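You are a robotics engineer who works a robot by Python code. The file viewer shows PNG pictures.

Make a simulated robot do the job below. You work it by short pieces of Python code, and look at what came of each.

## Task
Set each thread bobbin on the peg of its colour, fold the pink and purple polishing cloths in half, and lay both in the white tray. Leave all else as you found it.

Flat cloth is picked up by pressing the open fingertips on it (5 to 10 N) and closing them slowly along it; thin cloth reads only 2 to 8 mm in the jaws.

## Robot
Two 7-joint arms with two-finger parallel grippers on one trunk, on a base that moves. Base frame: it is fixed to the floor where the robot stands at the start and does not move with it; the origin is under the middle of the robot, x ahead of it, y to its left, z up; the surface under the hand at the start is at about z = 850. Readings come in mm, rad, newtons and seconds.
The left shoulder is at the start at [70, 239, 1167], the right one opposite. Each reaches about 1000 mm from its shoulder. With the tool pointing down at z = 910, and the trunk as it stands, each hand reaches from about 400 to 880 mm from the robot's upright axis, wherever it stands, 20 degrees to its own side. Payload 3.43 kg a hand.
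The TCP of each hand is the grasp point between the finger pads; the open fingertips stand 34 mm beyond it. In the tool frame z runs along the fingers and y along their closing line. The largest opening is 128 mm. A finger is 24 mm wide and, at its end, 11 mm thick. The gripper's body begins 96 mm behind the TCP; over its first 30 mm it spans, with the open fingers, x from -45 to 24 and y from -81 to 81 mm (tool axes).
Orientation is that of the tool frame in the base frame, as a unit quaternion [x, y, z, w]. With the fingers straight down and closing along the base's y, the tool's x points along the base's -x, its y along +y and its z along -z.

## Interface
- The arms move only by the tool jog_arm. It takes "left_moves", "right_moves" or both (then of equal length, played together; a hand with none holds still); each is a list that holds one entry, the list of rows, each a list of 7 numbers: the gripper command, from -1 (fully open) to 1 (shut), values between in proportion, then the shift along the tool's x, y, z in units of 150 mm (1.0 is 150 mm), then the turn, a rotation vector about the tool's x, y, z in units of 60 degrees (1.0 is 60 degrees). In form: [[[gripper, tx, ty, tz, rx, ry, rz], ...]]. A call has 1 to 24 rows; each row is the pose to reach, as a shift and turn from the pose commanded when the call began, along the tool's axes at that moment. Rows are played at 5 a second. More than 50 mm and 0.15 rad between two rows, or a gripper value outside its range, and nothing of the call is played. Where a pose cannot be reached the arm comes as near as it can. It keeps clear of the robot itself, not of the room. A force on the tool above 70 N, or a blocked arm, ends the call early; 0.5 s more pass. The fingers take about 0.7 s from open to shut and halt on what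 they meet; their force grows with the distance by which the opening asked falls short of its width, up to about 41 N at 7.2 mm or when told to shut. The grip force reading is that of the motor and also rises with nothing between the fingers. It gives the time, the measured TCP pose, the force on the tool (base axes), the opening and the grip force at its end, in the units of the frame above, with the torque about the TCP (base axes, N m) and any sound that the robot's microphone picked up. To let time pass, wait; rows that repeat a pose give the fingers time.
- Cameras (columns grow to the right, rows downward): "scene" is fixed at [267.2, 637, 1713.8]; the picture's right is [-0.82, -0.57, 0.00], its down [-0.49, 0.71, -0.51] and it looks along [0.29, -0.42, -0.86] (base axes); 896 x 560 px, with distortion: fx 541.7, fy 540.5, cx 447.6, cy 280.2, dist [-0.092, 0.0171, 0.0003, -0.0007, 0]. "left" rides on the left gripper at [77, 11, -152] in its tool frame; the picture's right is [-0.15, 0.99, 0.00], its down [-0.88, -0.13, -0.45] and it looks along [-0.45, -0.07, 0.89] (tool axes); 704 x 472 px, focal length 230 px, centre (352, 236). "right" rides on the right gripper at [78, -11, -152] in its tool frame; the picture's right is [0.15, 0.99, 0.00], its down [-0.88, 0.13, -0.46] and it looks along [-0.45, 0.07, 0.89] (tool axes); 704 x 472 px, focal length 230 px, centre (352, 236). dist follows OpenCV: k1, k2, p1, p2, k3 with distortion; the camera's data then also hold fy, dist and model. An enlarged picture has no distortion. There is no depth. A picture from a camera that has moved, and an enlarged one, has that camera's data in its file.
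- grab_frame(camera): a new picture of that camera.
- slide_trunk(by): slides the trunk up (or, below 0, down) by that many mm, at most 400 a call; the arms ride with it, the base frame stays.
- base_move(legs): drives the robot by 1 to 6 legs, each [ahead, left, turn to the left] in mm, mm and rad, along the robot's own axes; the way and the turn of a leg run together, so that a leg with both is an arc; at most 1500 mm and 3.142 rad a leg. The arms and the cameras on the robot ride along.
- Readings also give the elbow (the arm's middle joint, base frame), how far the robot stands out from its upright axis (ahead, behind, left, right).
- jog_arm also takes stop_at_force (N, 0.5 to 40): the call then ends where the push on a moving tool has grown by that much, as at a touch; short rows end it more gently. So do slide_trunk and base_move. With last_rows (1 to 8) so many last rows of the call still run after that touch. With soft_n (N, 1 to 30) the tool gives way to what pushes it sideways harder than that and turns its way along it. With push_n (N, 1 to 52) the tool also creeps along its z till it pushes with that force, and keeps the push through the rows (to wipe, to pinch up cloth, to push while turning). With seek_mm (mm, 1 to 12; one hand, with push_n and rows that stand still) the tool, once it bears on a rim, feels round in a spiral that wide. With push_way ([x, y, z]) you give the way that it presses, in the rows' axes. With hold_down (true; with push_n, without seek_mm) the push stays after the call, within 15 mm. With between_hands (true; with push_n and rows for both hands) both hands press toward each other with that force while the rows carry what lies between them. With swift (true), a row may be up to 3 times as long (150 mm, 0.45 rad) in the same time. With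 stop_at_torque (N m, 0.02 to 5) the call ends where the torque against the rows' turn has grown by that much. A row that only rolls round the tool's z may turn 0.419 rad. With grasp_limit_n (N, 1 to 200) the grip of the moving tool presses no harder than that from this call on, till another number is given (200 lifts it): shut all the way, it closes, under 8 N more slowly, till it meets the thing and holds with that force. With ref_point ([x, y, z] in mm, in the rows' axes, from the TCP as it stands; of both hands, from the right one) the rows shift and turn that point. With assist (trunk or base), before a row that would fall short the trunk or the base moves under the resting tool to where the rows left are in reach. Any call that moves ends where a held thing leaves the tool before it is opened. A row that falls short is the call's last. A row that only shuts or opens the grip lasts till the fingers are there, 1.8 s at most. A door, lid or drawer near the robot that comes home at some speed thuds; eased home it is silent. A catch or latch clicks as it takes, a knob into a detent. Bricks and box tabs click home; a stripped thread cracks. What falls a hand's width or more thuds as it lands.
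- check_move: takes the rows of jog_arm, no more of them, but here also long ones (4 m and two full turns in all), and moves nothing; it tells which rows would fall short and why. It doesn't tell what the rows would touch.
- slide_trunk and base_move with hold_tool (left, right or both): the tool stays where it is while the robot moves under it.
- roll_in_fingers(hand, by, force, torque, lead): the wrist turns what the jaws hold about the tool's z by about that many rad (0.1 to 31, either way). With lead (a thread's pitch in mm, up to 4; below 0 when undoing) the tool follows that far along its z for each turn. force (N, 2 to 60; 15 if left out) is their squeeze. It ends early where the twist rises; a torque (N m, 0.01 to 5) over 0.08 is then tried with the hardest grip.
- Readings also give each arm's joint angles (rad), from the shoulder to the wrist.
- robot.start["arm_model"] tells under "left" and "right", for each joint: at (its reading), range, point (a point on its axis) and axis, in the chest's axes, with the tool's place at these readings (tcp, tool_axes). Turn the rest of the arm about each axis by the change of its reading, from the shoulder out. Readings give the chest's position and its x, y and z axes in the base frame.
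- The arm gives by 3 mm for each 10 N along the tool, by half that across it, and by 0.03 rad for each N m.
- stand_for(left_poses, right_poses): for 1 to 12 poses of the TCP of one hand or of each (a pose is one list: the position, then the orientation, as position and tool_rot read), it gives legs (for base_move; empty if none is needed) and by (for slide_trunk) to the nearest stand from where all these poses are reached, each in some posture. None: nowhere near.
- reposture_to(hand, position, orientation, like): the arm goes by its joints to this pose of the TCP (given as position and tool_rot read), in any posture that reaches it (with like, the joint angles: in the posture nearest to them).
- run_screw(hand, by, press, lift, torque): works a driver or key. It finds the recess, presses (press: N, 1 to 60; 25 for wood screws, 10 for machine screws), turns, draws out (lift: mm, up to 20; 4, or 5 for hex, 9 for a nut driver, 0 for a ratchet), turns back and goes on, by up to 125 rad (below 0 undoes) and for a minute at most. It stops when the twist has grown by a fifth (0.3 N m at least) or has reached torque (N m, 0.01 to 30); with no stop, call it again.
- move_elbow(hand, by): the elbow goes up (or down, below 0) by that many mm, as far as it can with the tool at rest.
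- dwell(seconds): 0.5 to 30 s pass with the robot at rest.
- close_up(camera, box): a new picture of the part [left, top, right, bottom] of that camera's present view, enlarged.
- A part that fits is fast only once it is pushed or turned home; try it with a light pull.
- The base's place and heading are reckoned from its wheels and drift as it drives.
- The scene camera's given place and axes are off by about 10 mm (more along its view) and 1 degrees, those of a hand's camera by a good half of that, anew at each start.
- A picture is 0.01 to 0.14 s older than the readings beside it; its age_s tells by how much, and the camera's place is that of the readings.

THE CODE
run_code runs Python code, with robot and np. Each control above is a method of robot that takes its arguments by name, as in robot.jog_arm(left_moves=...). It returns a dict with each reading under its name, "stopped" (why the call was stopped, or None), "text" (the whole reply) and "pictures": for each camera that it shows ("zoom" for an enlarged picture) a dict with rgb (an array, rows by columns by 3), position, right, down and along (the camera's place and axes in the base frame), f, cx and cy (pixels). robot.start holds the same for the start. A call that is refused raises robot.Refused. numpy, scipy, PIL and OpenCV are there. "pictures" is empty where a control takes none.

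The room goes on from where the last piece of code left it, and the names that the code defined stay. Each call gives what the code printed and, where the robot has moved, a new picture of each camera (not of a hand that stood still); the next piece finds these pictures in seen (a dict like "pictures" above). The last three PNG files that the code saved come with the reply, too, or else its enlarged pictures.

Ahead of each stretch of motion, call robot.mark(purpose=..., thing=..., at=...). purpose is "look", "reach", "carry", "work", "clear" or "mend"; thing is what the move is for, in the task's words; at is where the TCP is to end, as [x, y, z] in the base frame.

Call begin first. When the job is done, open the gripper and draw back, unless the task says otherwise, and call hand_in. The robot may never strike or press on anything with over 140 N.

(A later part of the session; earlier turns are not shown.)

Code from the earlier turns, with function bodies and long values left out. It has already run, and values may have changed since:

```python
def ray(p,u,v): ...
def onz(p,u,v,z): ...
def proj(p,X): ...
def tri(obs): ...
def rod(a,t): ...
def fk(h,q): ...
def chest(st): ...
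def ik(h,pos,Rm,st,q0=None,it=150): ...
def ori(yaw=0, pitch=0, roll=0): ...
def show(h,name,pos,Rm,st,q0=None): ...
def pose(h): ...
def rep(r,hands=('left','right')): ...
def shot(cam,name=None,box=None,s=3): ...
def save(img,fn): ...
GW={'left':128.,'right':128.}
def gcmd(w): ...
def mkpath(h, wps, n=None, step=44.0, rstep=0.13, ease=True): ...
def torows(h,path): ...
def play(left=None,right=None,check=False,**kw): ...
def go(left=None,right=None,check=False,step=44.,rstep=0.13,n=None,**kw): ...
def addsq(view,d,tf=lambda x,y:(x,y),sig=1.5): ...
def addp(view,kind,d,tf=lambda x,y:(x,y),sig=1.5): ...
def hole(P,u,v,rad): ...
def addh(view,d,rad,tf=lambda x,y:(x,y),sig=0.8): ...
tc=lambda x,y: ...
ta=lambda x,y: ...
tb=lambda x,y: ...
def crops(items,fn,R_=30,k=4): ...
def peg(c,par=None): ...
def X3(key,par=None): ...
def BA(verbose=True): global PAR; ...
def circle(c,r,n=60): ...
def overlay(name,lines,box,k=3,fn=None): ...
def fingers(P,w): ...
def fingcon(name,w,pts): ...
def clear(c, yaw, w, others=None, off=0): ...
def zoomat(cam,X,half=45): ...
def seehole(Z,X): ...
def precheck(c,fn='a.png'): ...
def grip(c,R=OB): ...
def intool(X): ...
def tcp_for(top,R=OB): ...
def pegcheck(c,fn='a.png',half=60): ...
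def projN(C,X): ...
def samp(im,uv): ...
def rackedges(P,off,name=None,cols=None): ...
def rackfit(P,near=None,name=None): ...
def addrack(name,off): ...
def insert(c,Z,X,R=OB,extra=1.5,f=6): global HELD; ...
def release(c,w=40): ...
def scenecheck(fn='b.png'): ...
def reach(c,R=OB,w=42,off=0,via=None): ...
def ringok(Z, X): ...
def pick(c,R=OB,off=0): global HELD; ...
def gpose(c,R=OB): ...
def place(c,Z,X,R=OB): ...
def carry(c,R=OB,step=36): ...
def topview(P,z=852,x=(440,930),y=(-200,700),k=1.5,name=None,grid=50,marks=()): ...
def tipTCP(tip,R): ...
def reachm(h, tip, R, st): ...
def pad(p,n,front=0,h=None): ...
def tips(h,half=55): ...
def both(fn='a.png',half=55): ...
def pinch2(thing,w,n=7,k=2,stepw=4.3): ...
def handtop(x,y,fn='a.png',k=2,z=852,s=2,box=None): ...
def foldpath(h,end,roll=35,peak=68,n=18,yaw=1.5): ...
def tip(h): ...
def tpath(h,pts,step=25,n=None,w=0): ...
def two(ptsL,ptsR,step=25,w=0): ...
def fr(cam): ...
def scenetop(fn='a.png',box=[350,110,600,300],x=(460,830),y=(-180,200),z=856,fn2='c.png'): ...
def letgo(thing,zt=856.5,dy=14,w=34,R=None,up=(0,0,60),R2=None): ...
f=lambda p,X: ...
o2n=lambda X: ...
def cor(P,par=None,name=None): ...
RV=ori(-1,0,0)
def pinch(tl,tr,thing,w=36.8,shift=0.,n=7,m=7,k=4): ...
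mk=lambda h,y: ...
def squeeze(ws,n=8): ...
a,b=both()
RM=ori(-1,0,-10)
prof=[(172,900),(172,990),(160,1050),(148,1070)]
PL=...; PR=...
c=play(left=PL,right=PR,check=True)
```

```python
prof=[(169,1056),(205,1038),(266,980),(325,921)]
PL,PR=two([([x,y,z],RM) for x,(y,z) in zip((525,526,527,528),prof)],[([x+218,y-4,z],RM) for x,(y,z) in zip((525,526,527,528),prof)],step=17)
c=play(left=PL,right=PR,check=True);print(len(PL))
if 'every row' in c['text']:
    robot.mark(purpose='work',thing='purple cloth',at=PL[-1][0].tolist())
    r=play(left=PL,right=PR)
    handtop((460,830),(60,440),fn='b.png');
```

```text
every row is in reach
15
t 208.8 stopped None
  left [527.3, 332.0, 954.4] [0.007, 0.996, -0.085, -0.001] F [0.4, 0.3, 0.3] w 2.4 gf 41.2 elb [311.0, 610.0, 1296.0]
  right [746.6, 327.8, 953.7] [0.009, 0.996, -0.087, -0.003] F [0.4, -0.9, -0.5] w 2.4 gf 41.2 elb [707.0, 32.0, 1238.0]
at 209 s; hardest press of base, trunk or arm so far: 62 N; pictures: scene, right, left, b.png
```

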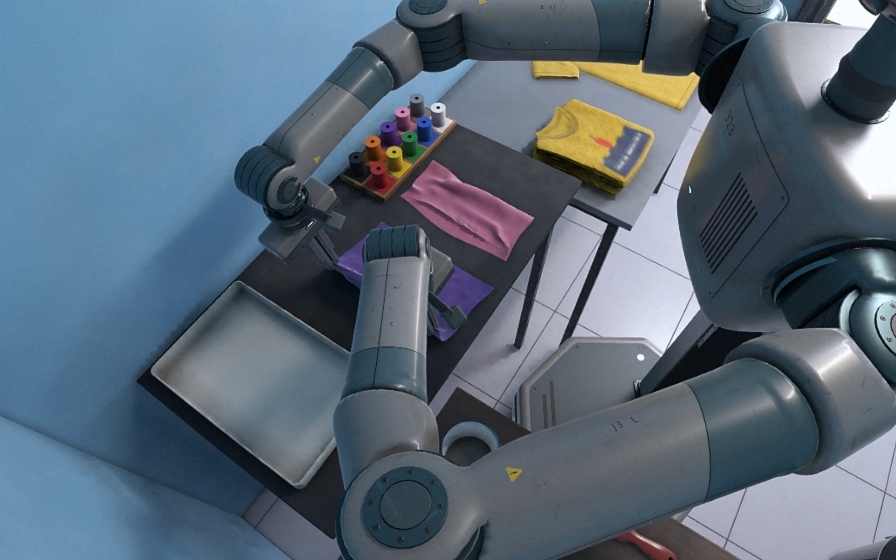

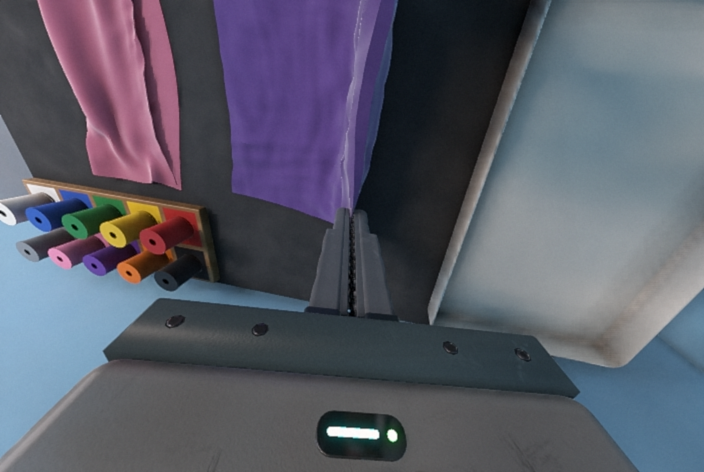

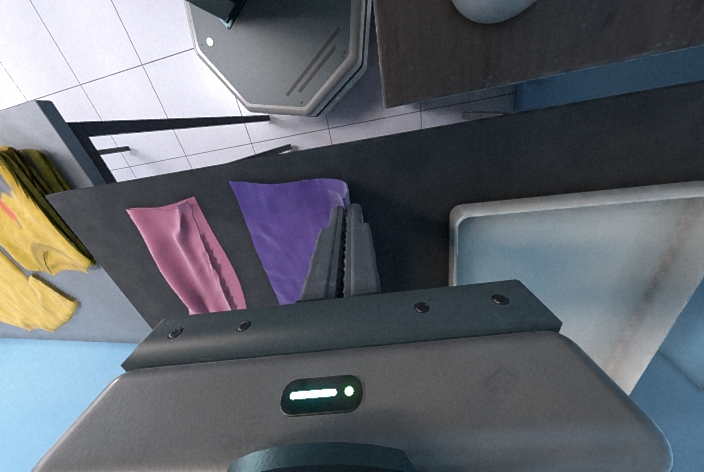

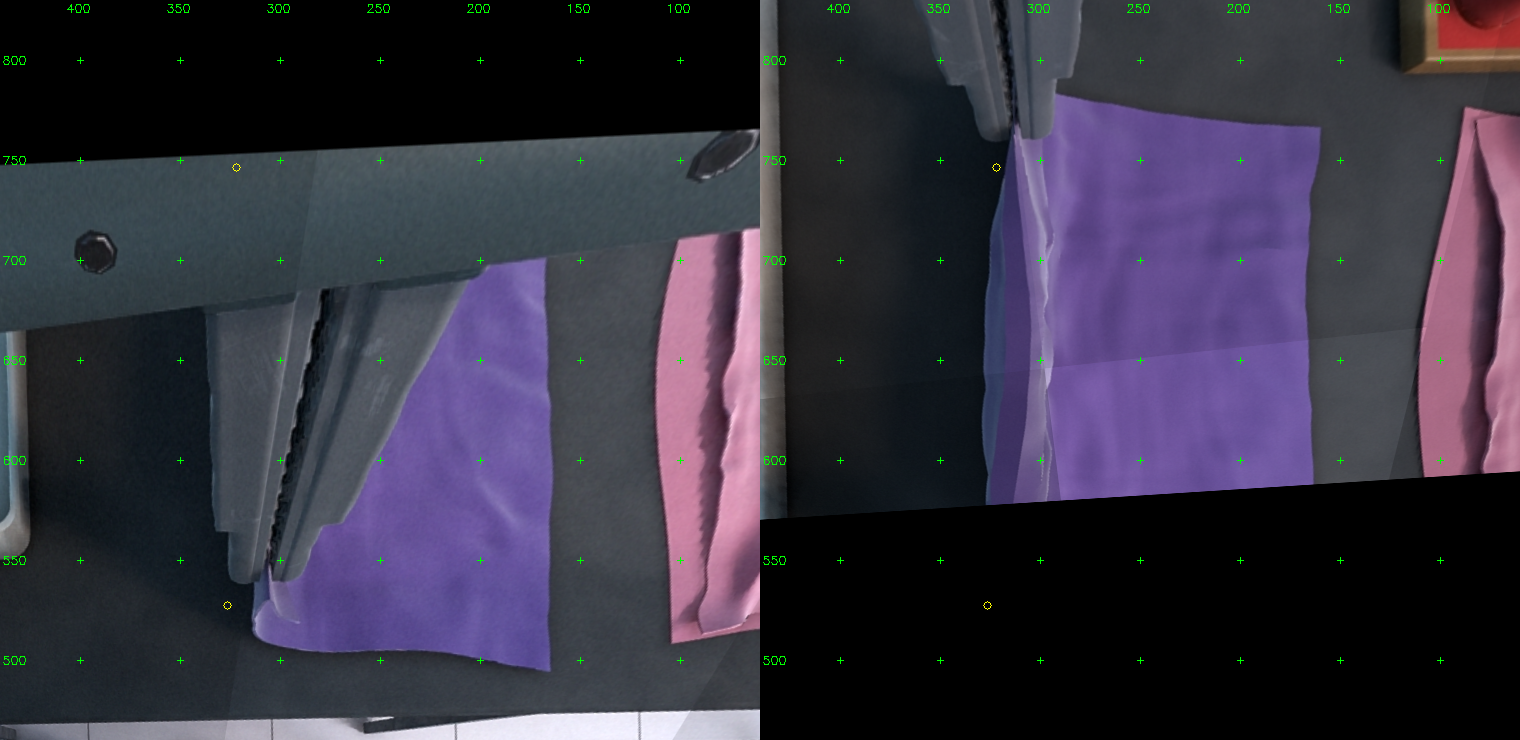

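```python
prof=[(318,912,-10),(278,908,-12),(233,890,-12),(201,866,-10)]
xs=(527,526,524,523)
PL,PR=two([([x,y,z],ori(-1,0,ro)) for x,(y,z,ro) in zip(xs,prof)],[([x+218,y-3,z],ori(-1,0,ro)) for x,(y,z,ro) in zip(xs,prof)],step=13)
c=play(left=PL,right=PR,check=True);print(len(PL))
if 'every row' in c['text']:
    robot.mark(purpose='work',thing='purple cloth',at=PL[-1][0].tolist())
    r=play(left=PL,right=PR)
    handtop((460,830),(60,440),fn='b.png',z=854);both('a.png',80)
```

```text
every row is in reach
13
t 212.5 stopped None
  left [523.6, 205.4, 900.3] [0.011, 0.996, -0.091, 0.0] F [-0.1, 0.2, 0.4] w 2.4 gf 40.6 elb [388.0, 534.0, 1253.0]
  right [742.0, 201.9, 900.0] [0.01, 0.996, -0.089, 0.0] F [0.8, -0.2, 0.0] w 2.4 gf 40.7 elb [737.0, -86.0, 1218.0]
at 213 s; hardest press of base, trunk or arm so far: 62 N; pictures: scene, right, left, b.png, a.png
```

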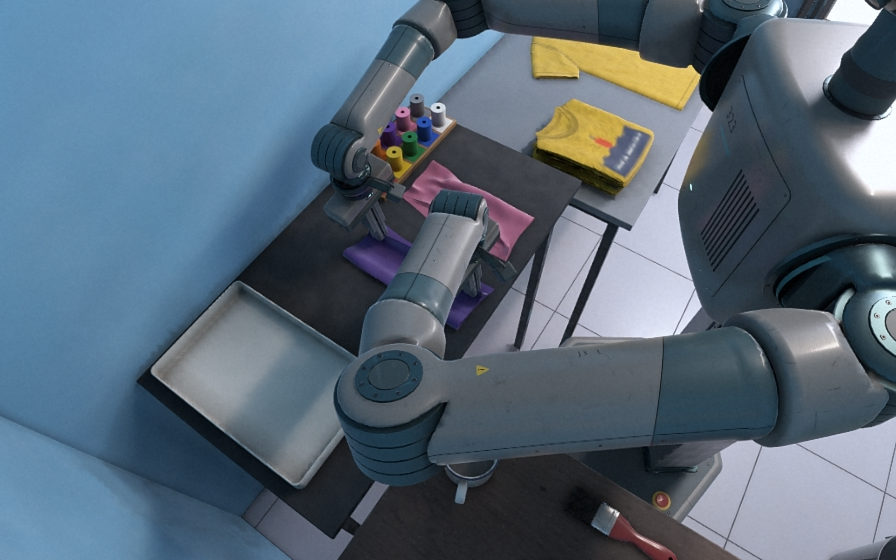

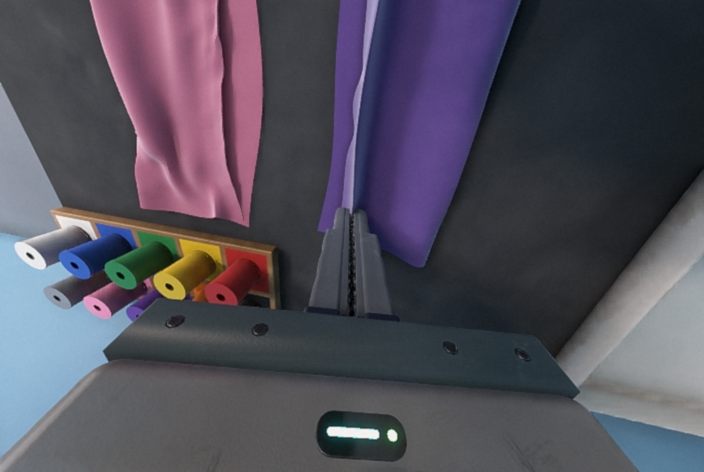

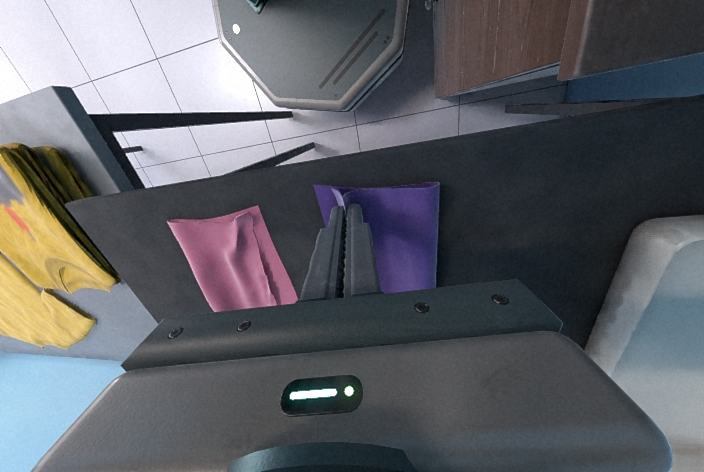

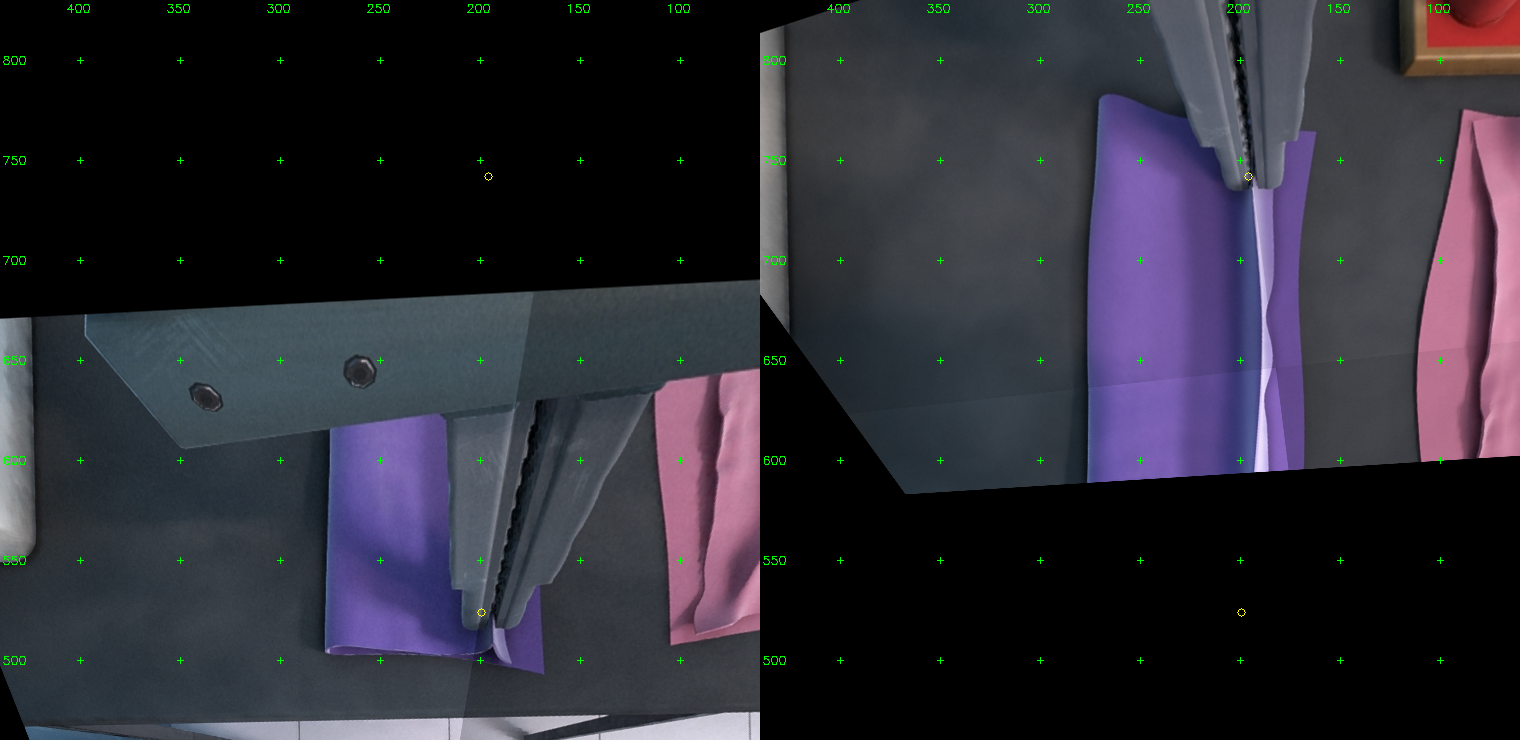

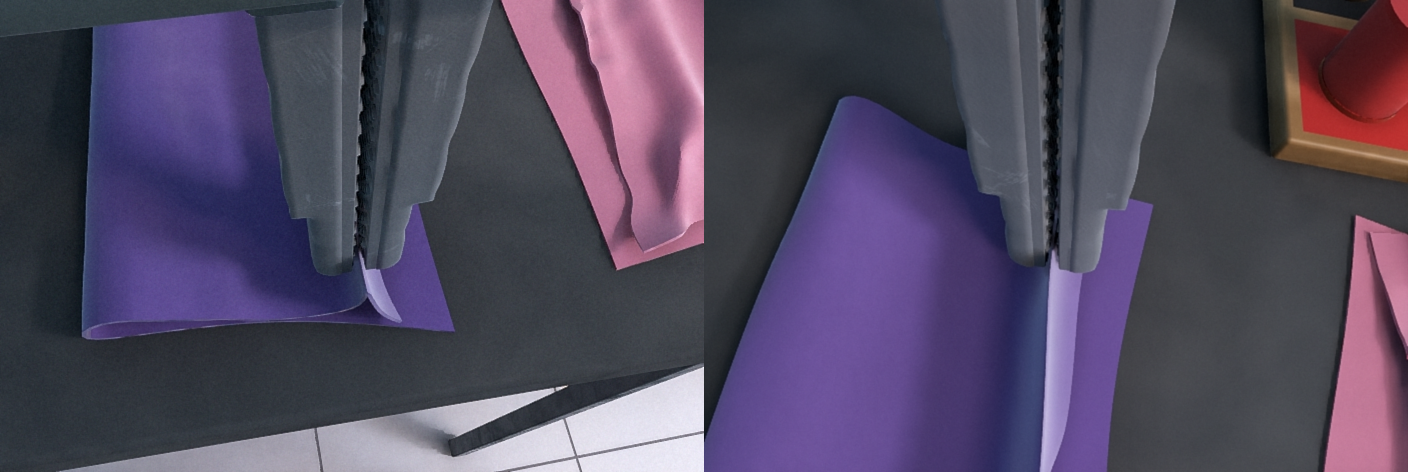

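```python
out={}
for h in('left','right'):
    t=tip(h);p=[(tipTCP(t+[0,6,-3],ori(-1,0,-6)),ori(-1,0,-6),0),(tipTCP(t+[0,11,-7],RV),RV,0)]
    e=t+[0,11,-7.5]
    for u in(.35,.7,1.):p.append((tipTCP(e+[0,-3*u,0],RV),RV,40*u))
    for u in(.12,.4,.75,1.):p.append((tipTCP(e+[0,-3,0]+np.array([0,0,60])*u,RV),RV,44))
    out[h]=p
robot.mark(purpose='clear',thing='purple cloth',at=out['left'][-1][0].tolist())
r=play(**out)
handtop((460,830),(-60,340),fn='b.png',z=854);
```

```text
t 215.4 stopped None
  left [523.4, 207.0, 952.8] [0.009, 1.0, 0.002, -0.003] F [-0.6, -0.6, 0.3] w 43.8 gf 0.2 elb [413.0, 503.0, 1310.0]
  right [741.8, 203.5, 952.5] [0.011, 1.0, 0.001, 0.001] F [1.0, 0.0, -0.4] w 44.1 gf 0.0 elb [742.0, -133.0, 1240.0]
at 215 s; hardest press of base, trunk or arm so far: 62 N; pictures: scene, right, left, b.png
```

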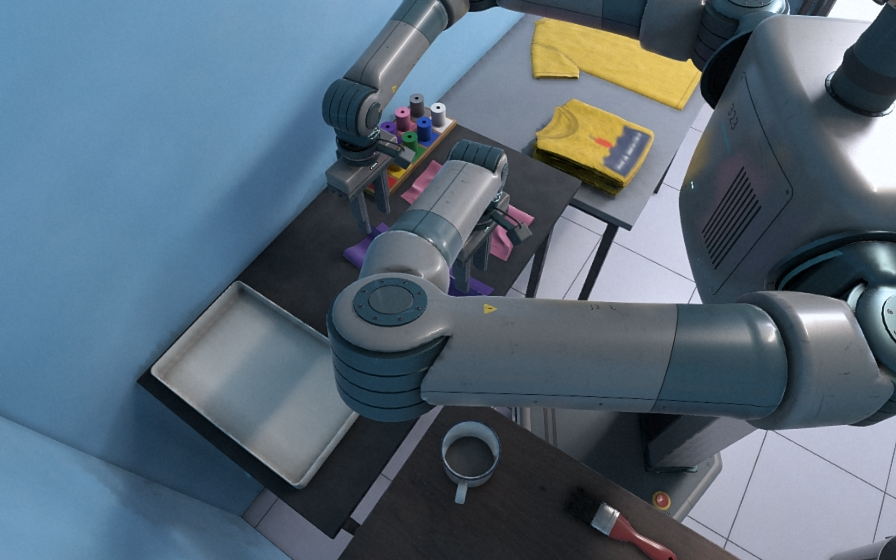

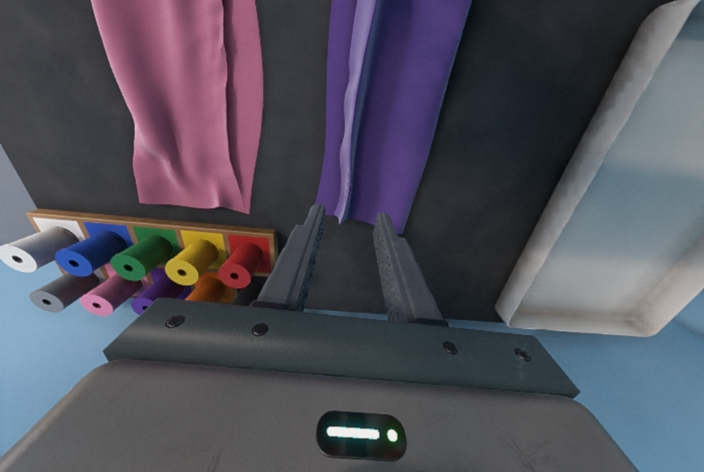

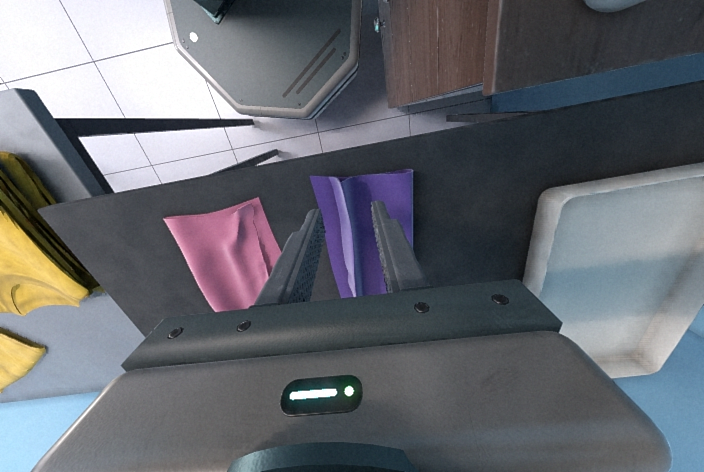

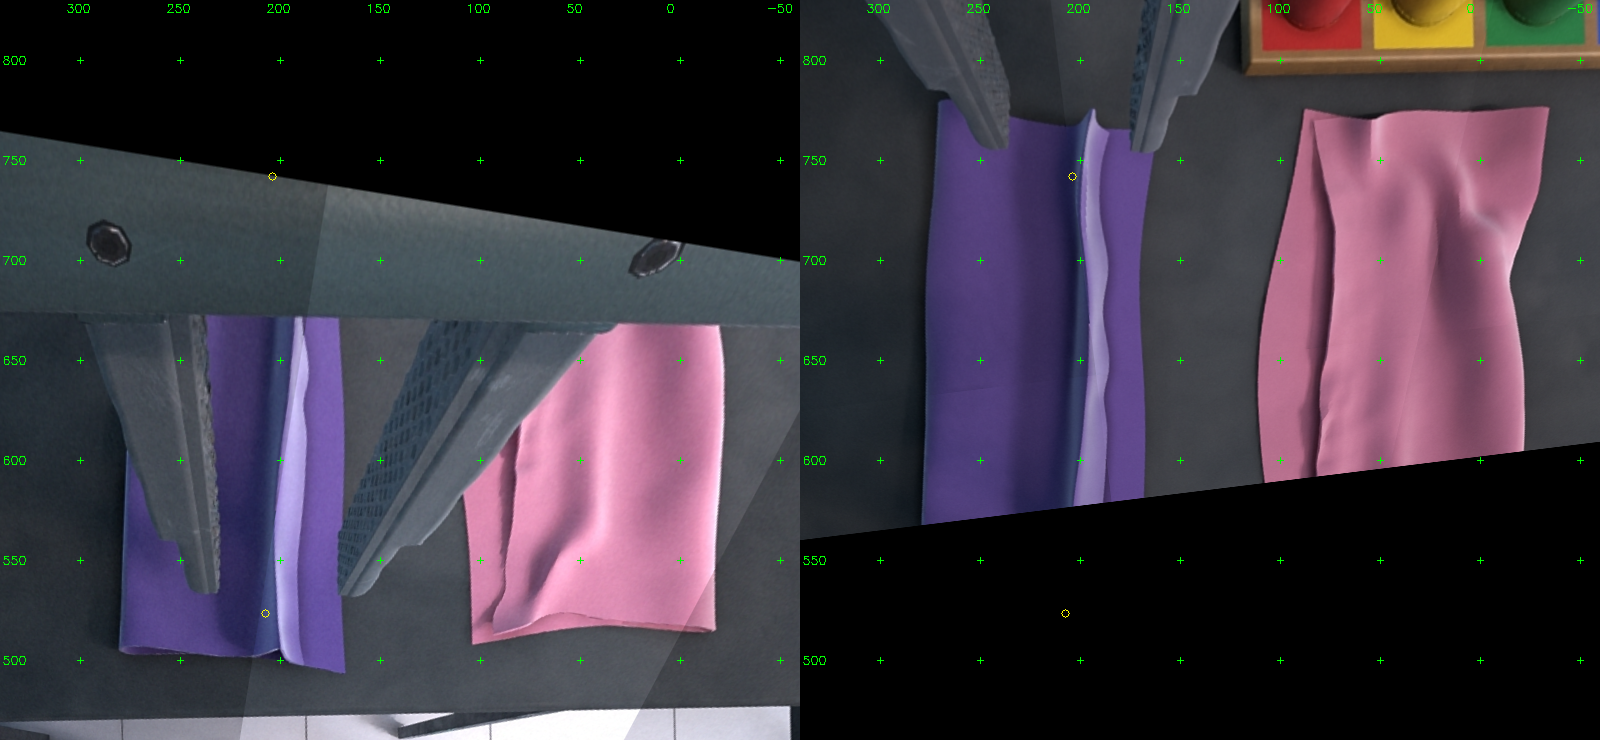

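```python
robot.mark(purpose='work',thing='purple cloth',at=[530,200,890])
r=go(left=[([530,224,918],RV,6),([530,225,894],RV,6)],right=[([738,220,918],RV,6),([738,221,894],RV,6)],step=22)
def stroke(h,dirn=-1,w0=6,w1=58,m=9,k=3):
    p,R=pose(h);p=p-[0,0,2]
    return [(p,R,w0)]*k+[(p+[0,dirn*(w-w0)/2,0],R,w) for w in np.linspace(w0,w1,m+1)[1:]]
r=play(left=stroke('left'),right=stroke('right'),push_n=4)
handtop((460,830),(-60,340),fn='b.png',z=854);both('a.png',80);
```

```text
t 217.0 stopped None
  left [530.3, 225.5, 893.7] [0.008, 1.0, 0.001, 0.003] F [0.0, -0.2, 0.7] w 7.8 gf 0.1 elb [407.0, 510.0, 1267.0]
  right [736.8, 221.9, 894.0] [0.005, 1.0, 0.0, -0.002] F [1.0, -0.3, 0.7] w 6.9 gf 0.0 elb [736.0, -110.0, 1207.0]
t 219.9 stopped None
  left [530.2, 200.7, 887.1] [0.009, 1.0, 0.002, 0.002] F [-0.4, 2.4, 3.2] w 57.3 gf 0.0 elb [419.0, 491.0, 1257.0]
  right [736.3, 197.0, 886.8] [0.009, 1.0, 0.003, 0.001] F [0.4, 1.8, 3.4] w 58.2 gf 0.0 elb [736.0, -135.0, 1204.0]
at 220 s; hardest press of base, trunk or arm so far: 62 N; pictures: scene, right, left, b.png, a.png
```

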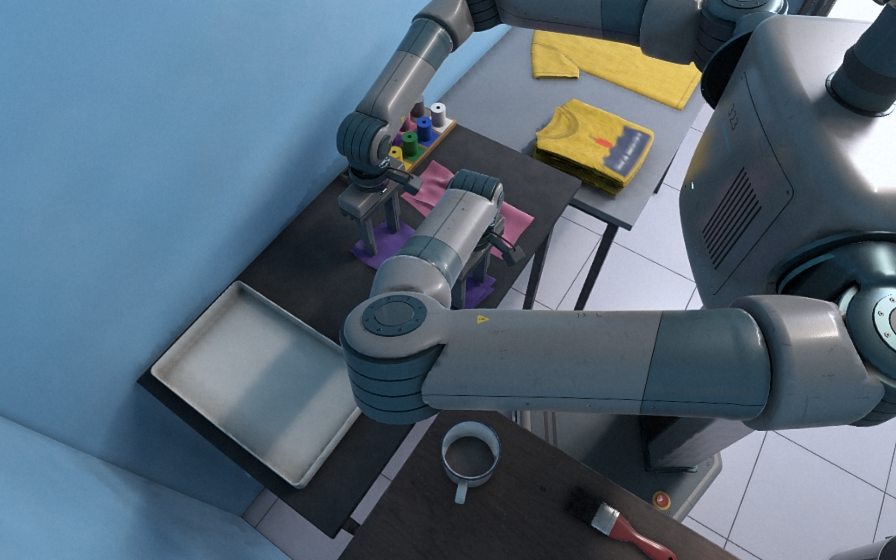

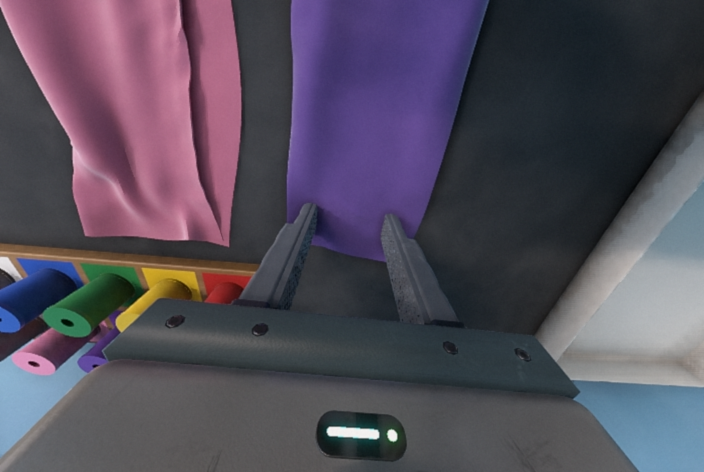

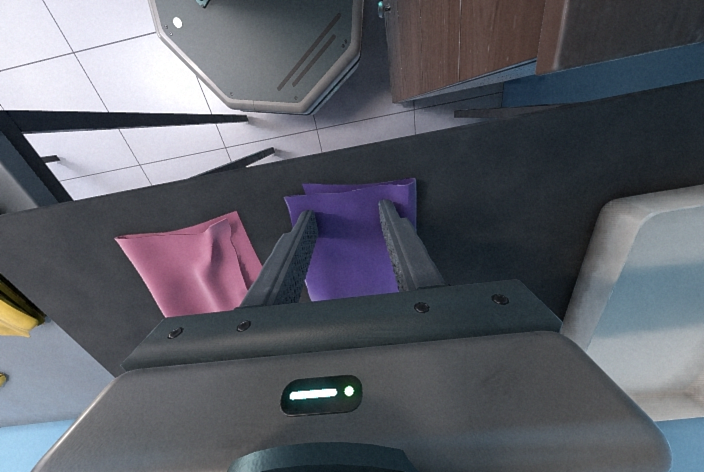

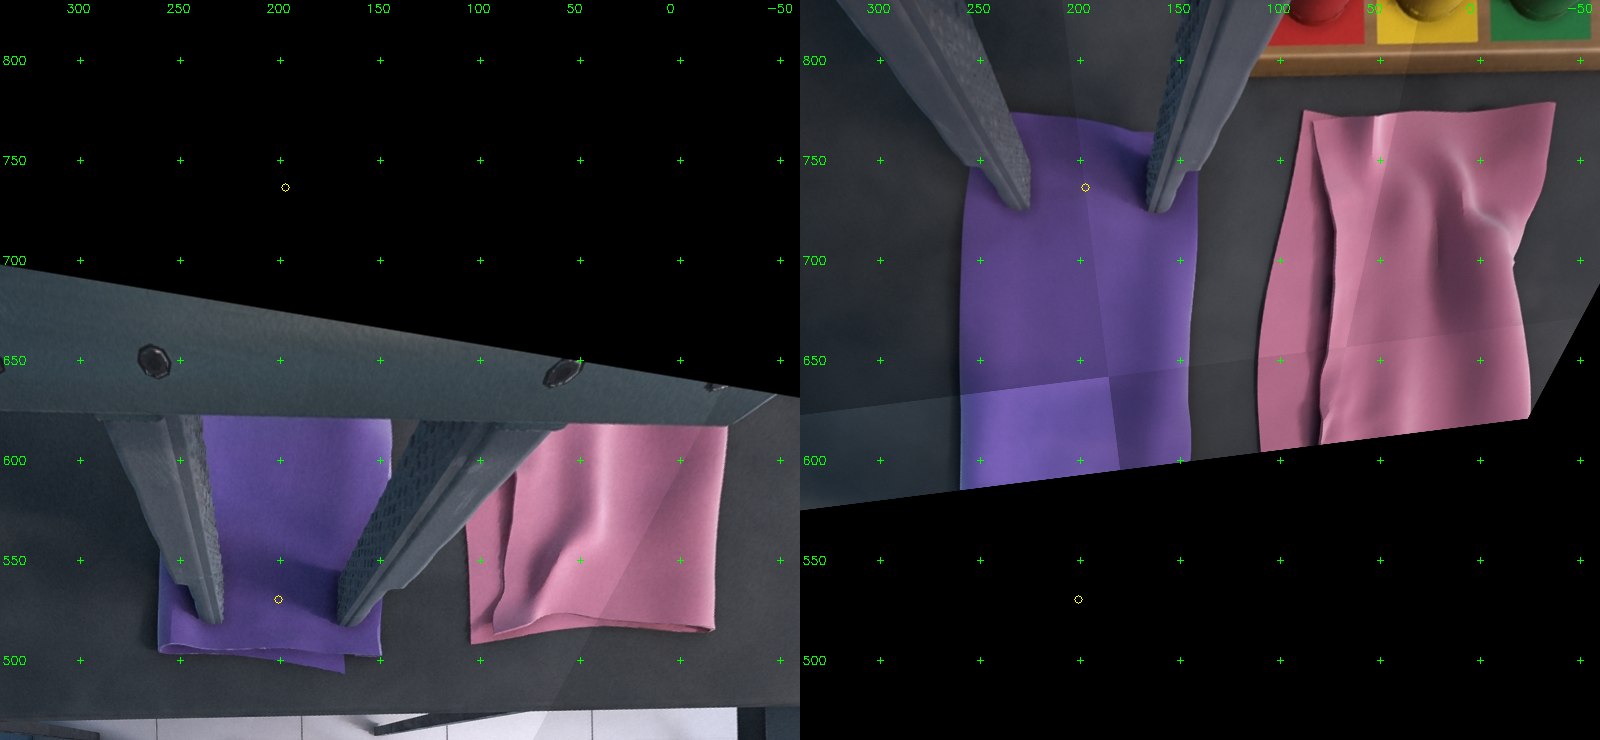

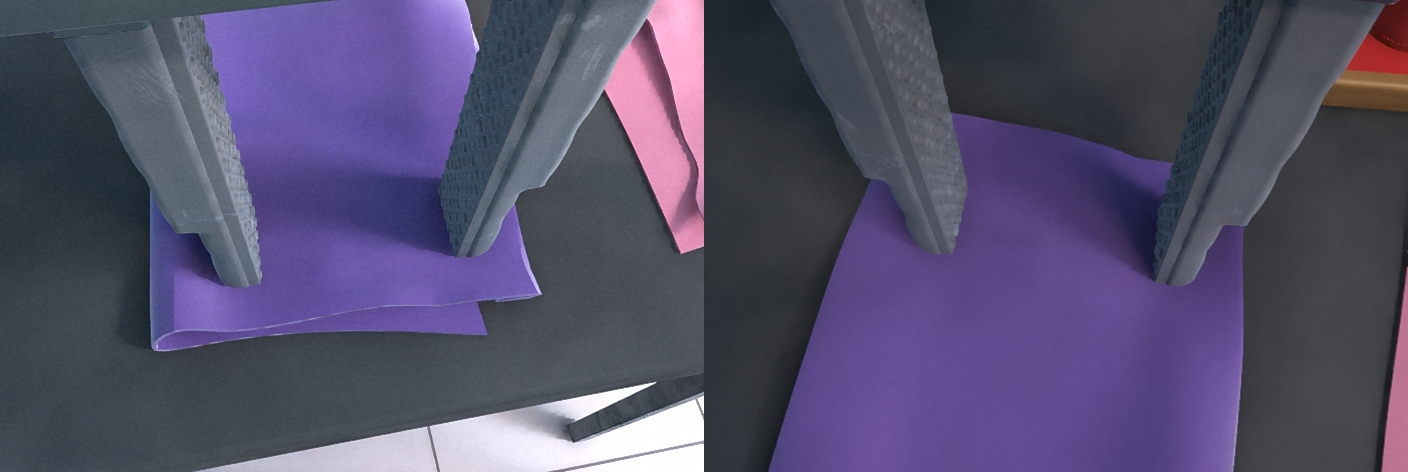

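```python
Zl=zoomat('left',np.array([515,160,855.]),22);Zr=zoomat('right',np.array([690,150,855.]),45)
Zs=zoomat('scene',np.array([510,170,855.]),25)
save(Zl['rgb'][::-1,::-1],'a.png');save(Zr['rgb'][::-1,::-1],'b.png');save(Zs['rgb'],'c.png')
```

```text
at 220 s; hardest press of base, trunk or arm so far: 62 N; pictures: a.png, b.png, c.png
```

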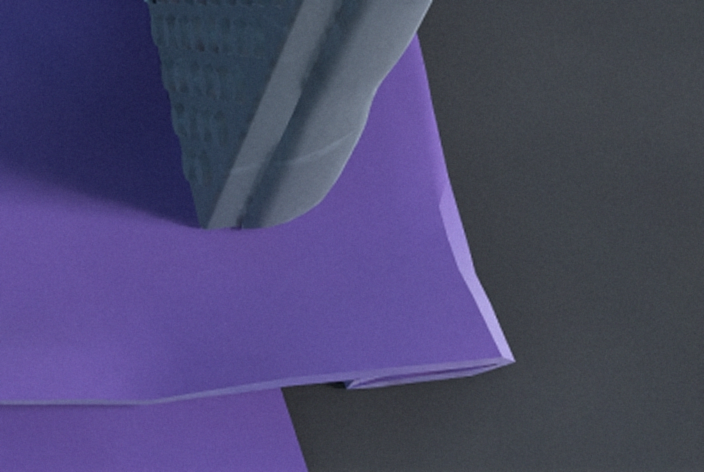

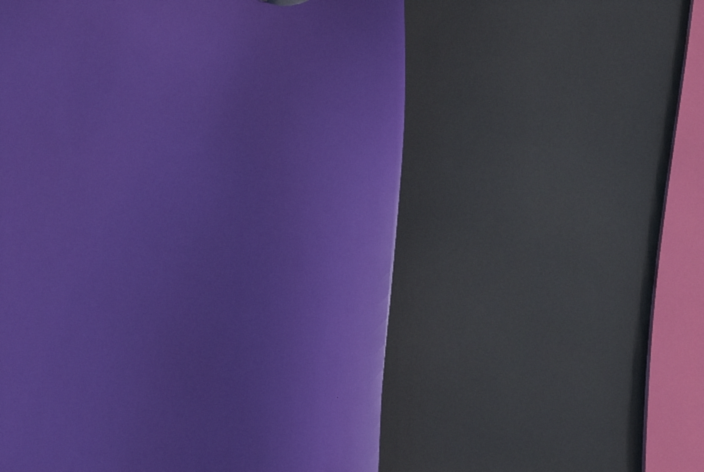

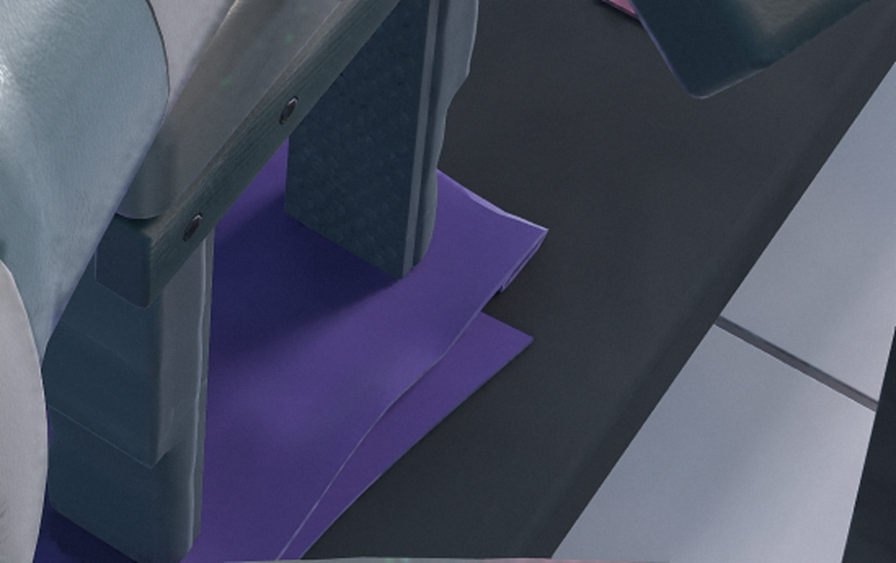

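```python
robot.mark(purpose='mend',thing='purple cloth',at=(pose('left')[0]+[0,30,0]).tolist())
sl=lambda h:[(pose(h)[0]+[-d/10,d,0],pose(h)[1],58) for d in np.linspace(0,30,9)[1:]]
r=play(left=sl('left'),right=sl('right'),push_n=3.5)
handtop((460,830),(-60,340),fn='b.png',z=854);both('a.png',80);
```

```text
t 222.0 stopped None
  left [527.6, 227.7, 886.9] [0.009, 1.0, -0.001, 0.002] F [0.1, -2.6, 3.9] w 57.6 gf 0.1 elb [404.0, 514.0, 1259.0]
  right [733.8, 224.7, 886.5] [0.006, 1.0, -0.003, -0.001] F [0.2, -2.2, 3.8] w 57.6 gf 0.1 elb [735.0, -105.0, 1202.0]
at 222 s; hardest press of base, trunk or arm so far: 62 N; pictures: scene, right, left, b.png, a.png
```

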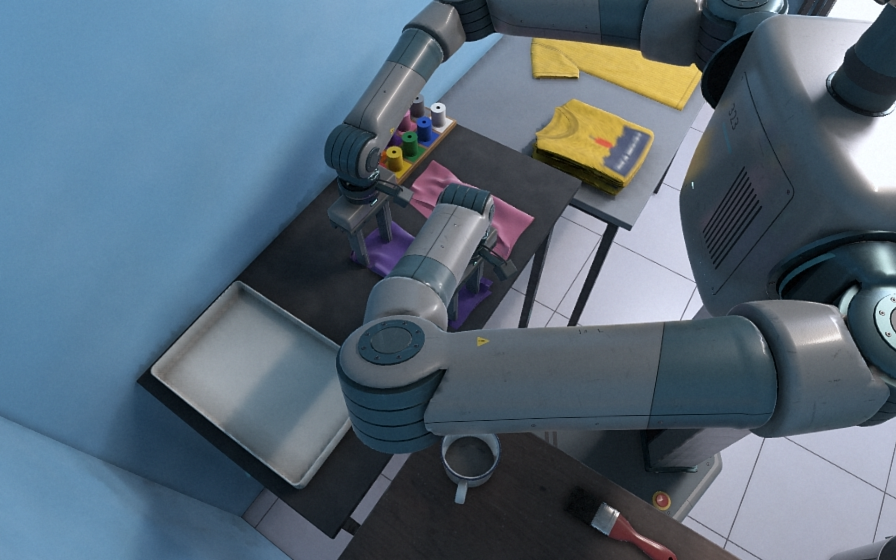

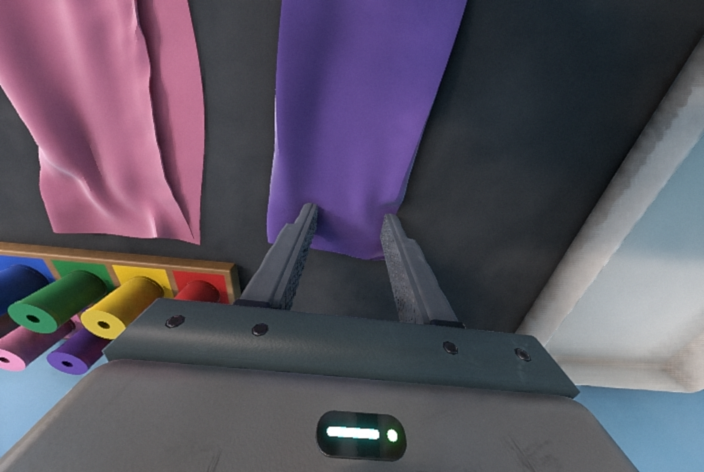

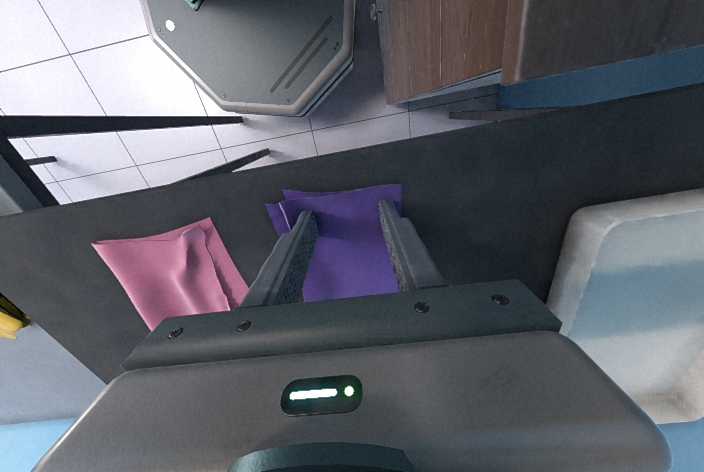

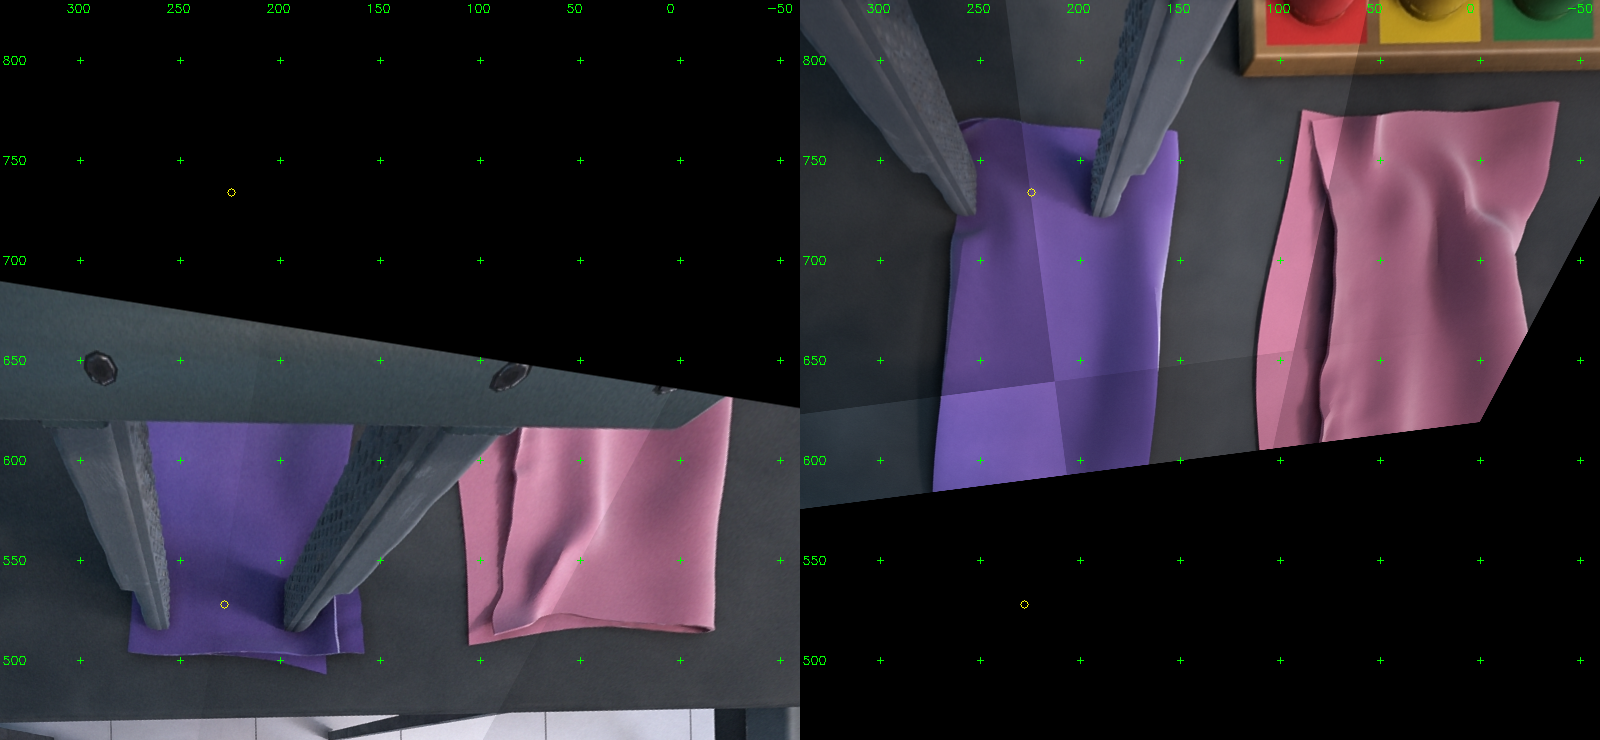

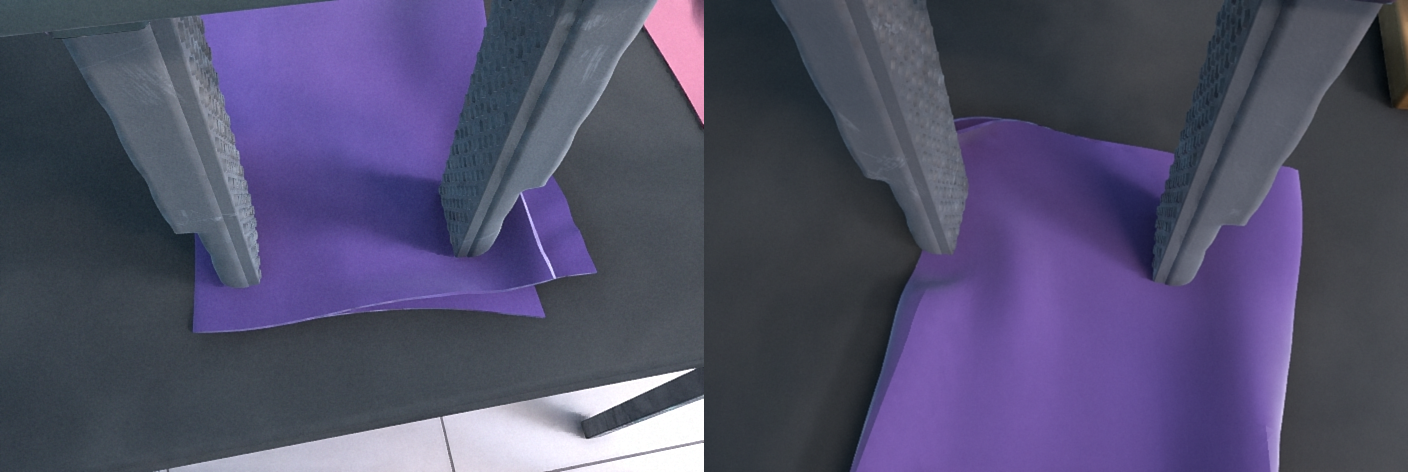

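```python
robot.mark(purpose='reach',thing='purple cloth',at=[532,249,888])
def hop(h,x,y,w):
    p,_=pose(h);return [(p+[0,0,9],RV,GW[h]),(np.array([(p[0]+x)/2,(p[1]+y)/2,904.]),RV,w),(np.array([x,y,902.]),RV,w),(np.array([x,y,893.]),RV,w)]
r=play(left=hop('left',532,249,43),right=hop('right',737,234,43))
def gather(ws,w0,dirn,n=7,k=0,z=0):
    # close with one finger at rest: dirn=+1 keeps the left finger still
    def mk(h):
        p,R=pose(h);return [(p+[0,0,z],R,w0)]*k+[(p+[0,dirn*(w0-w)/2,z],R,w) for w in ws]
    return play(left=mk('left'),right=mk('right'),push_n=n)
r=gather([39.5,36,32.5,29],43,+1,k=4,z=-4)
both('a.png',70);
```

```text
t 223.8 stopped None
  left [530.9, 250.6, 891.7] [0.008, 1.0, 0.0, 0.001] F [-0.1, -0.2, 0.5] w 42.6 gf 0.1 elb [393.0, 529.0, 1264.0]
  right [736.6, 235.3, 892.9] [0.008, 1.0, 0.003, 0.001] F [-0.4, -0.5, 1.5] w 42.3 gf 0.1 elb [735.0, -98.0, 1204.0]
t 226.1 stopped None
  left [530.9, 254.5, 886.3] [0.01, 1.0, -0.003, 0.0] F [-0.3, -3.6, 6.3] w 27.9 gf 0.1 elb [390.0, 533.0, 1259.0]
  right [737.6, 241.1, 886.2] [0.01, 1.0, -0.001, 0.003] F [0.3, -5.0, 8.0] w 28.8 gf 0.7 elb [733.0, -89.0, 1200.0]
at 226 s; hardest press of base, trunk or arm so far: 62 N; pictures: scene, right, left, a.png
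```

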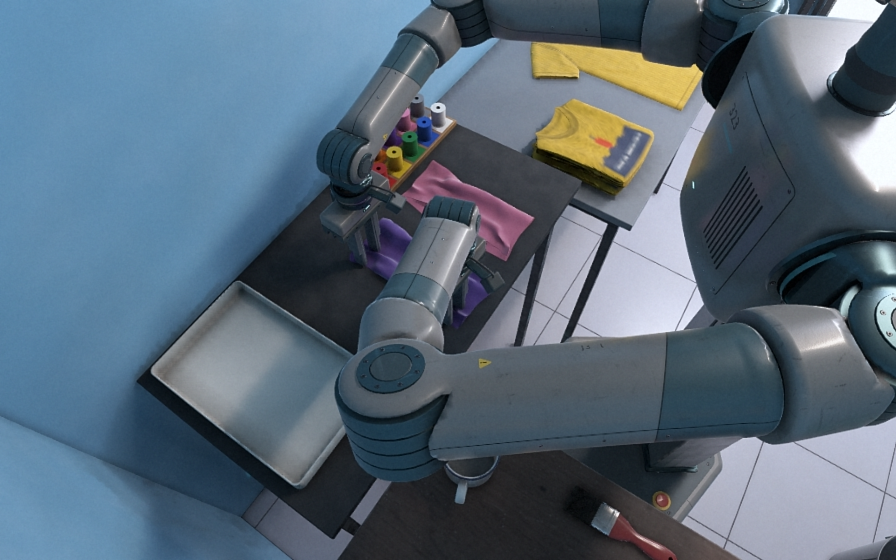

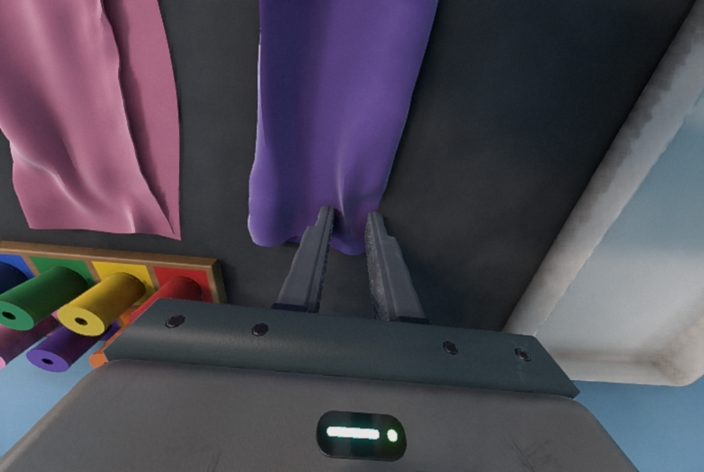

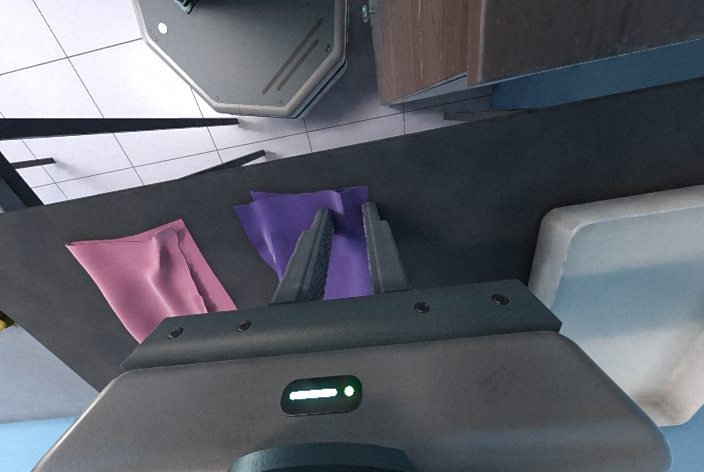

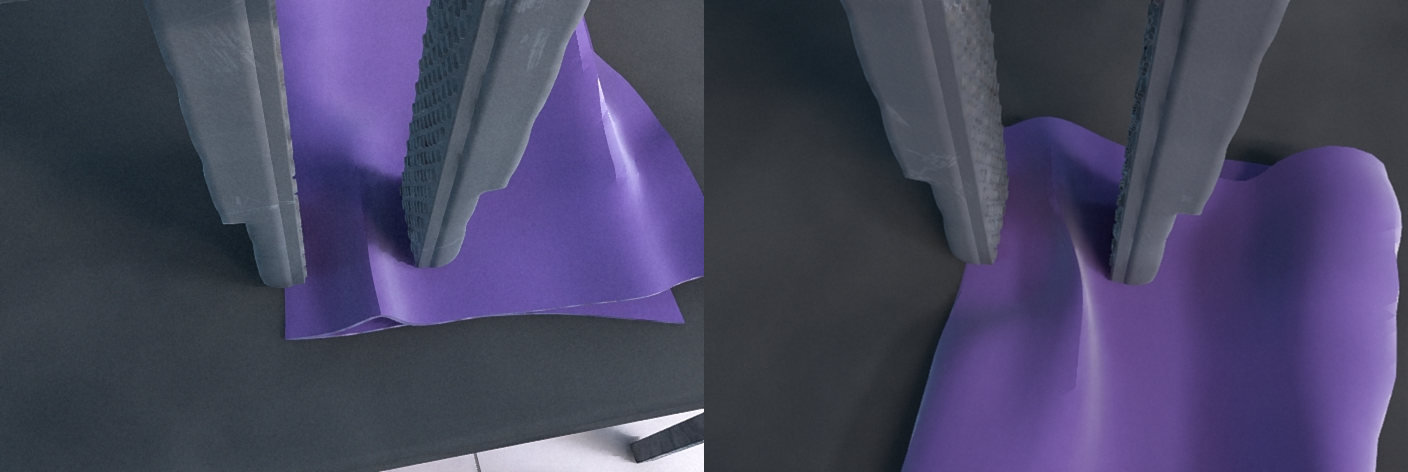

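```python
r=gather([25,21.5,18,14.5,11,6,0,0],28.4,+0.7)
both('a.png',70);handtop((460,830),(-60,340),fn='b.png',z=854);
```

```text
t 227.9 stopped None
  left [531.3, 264.9, 886.4] [0.008, 1.0, -0.003, -0.001] F [0.4, -4.2, 6.5] w 2.1 gf 41.3 elb [384.0, 540.0, 1260.0]
  right [737.8, 250.5, 886.3] [0.01, 1.0, -0.001, 0.003] F [0.9, -3.9, 8.3] w 2.1 gf 40.8 elb [731.0, -80.0, 1199.0]
at 228 s; hardest press of base, trunk or arm so far: 62 N; pictures: scene, right, left, a.png, b.png
```

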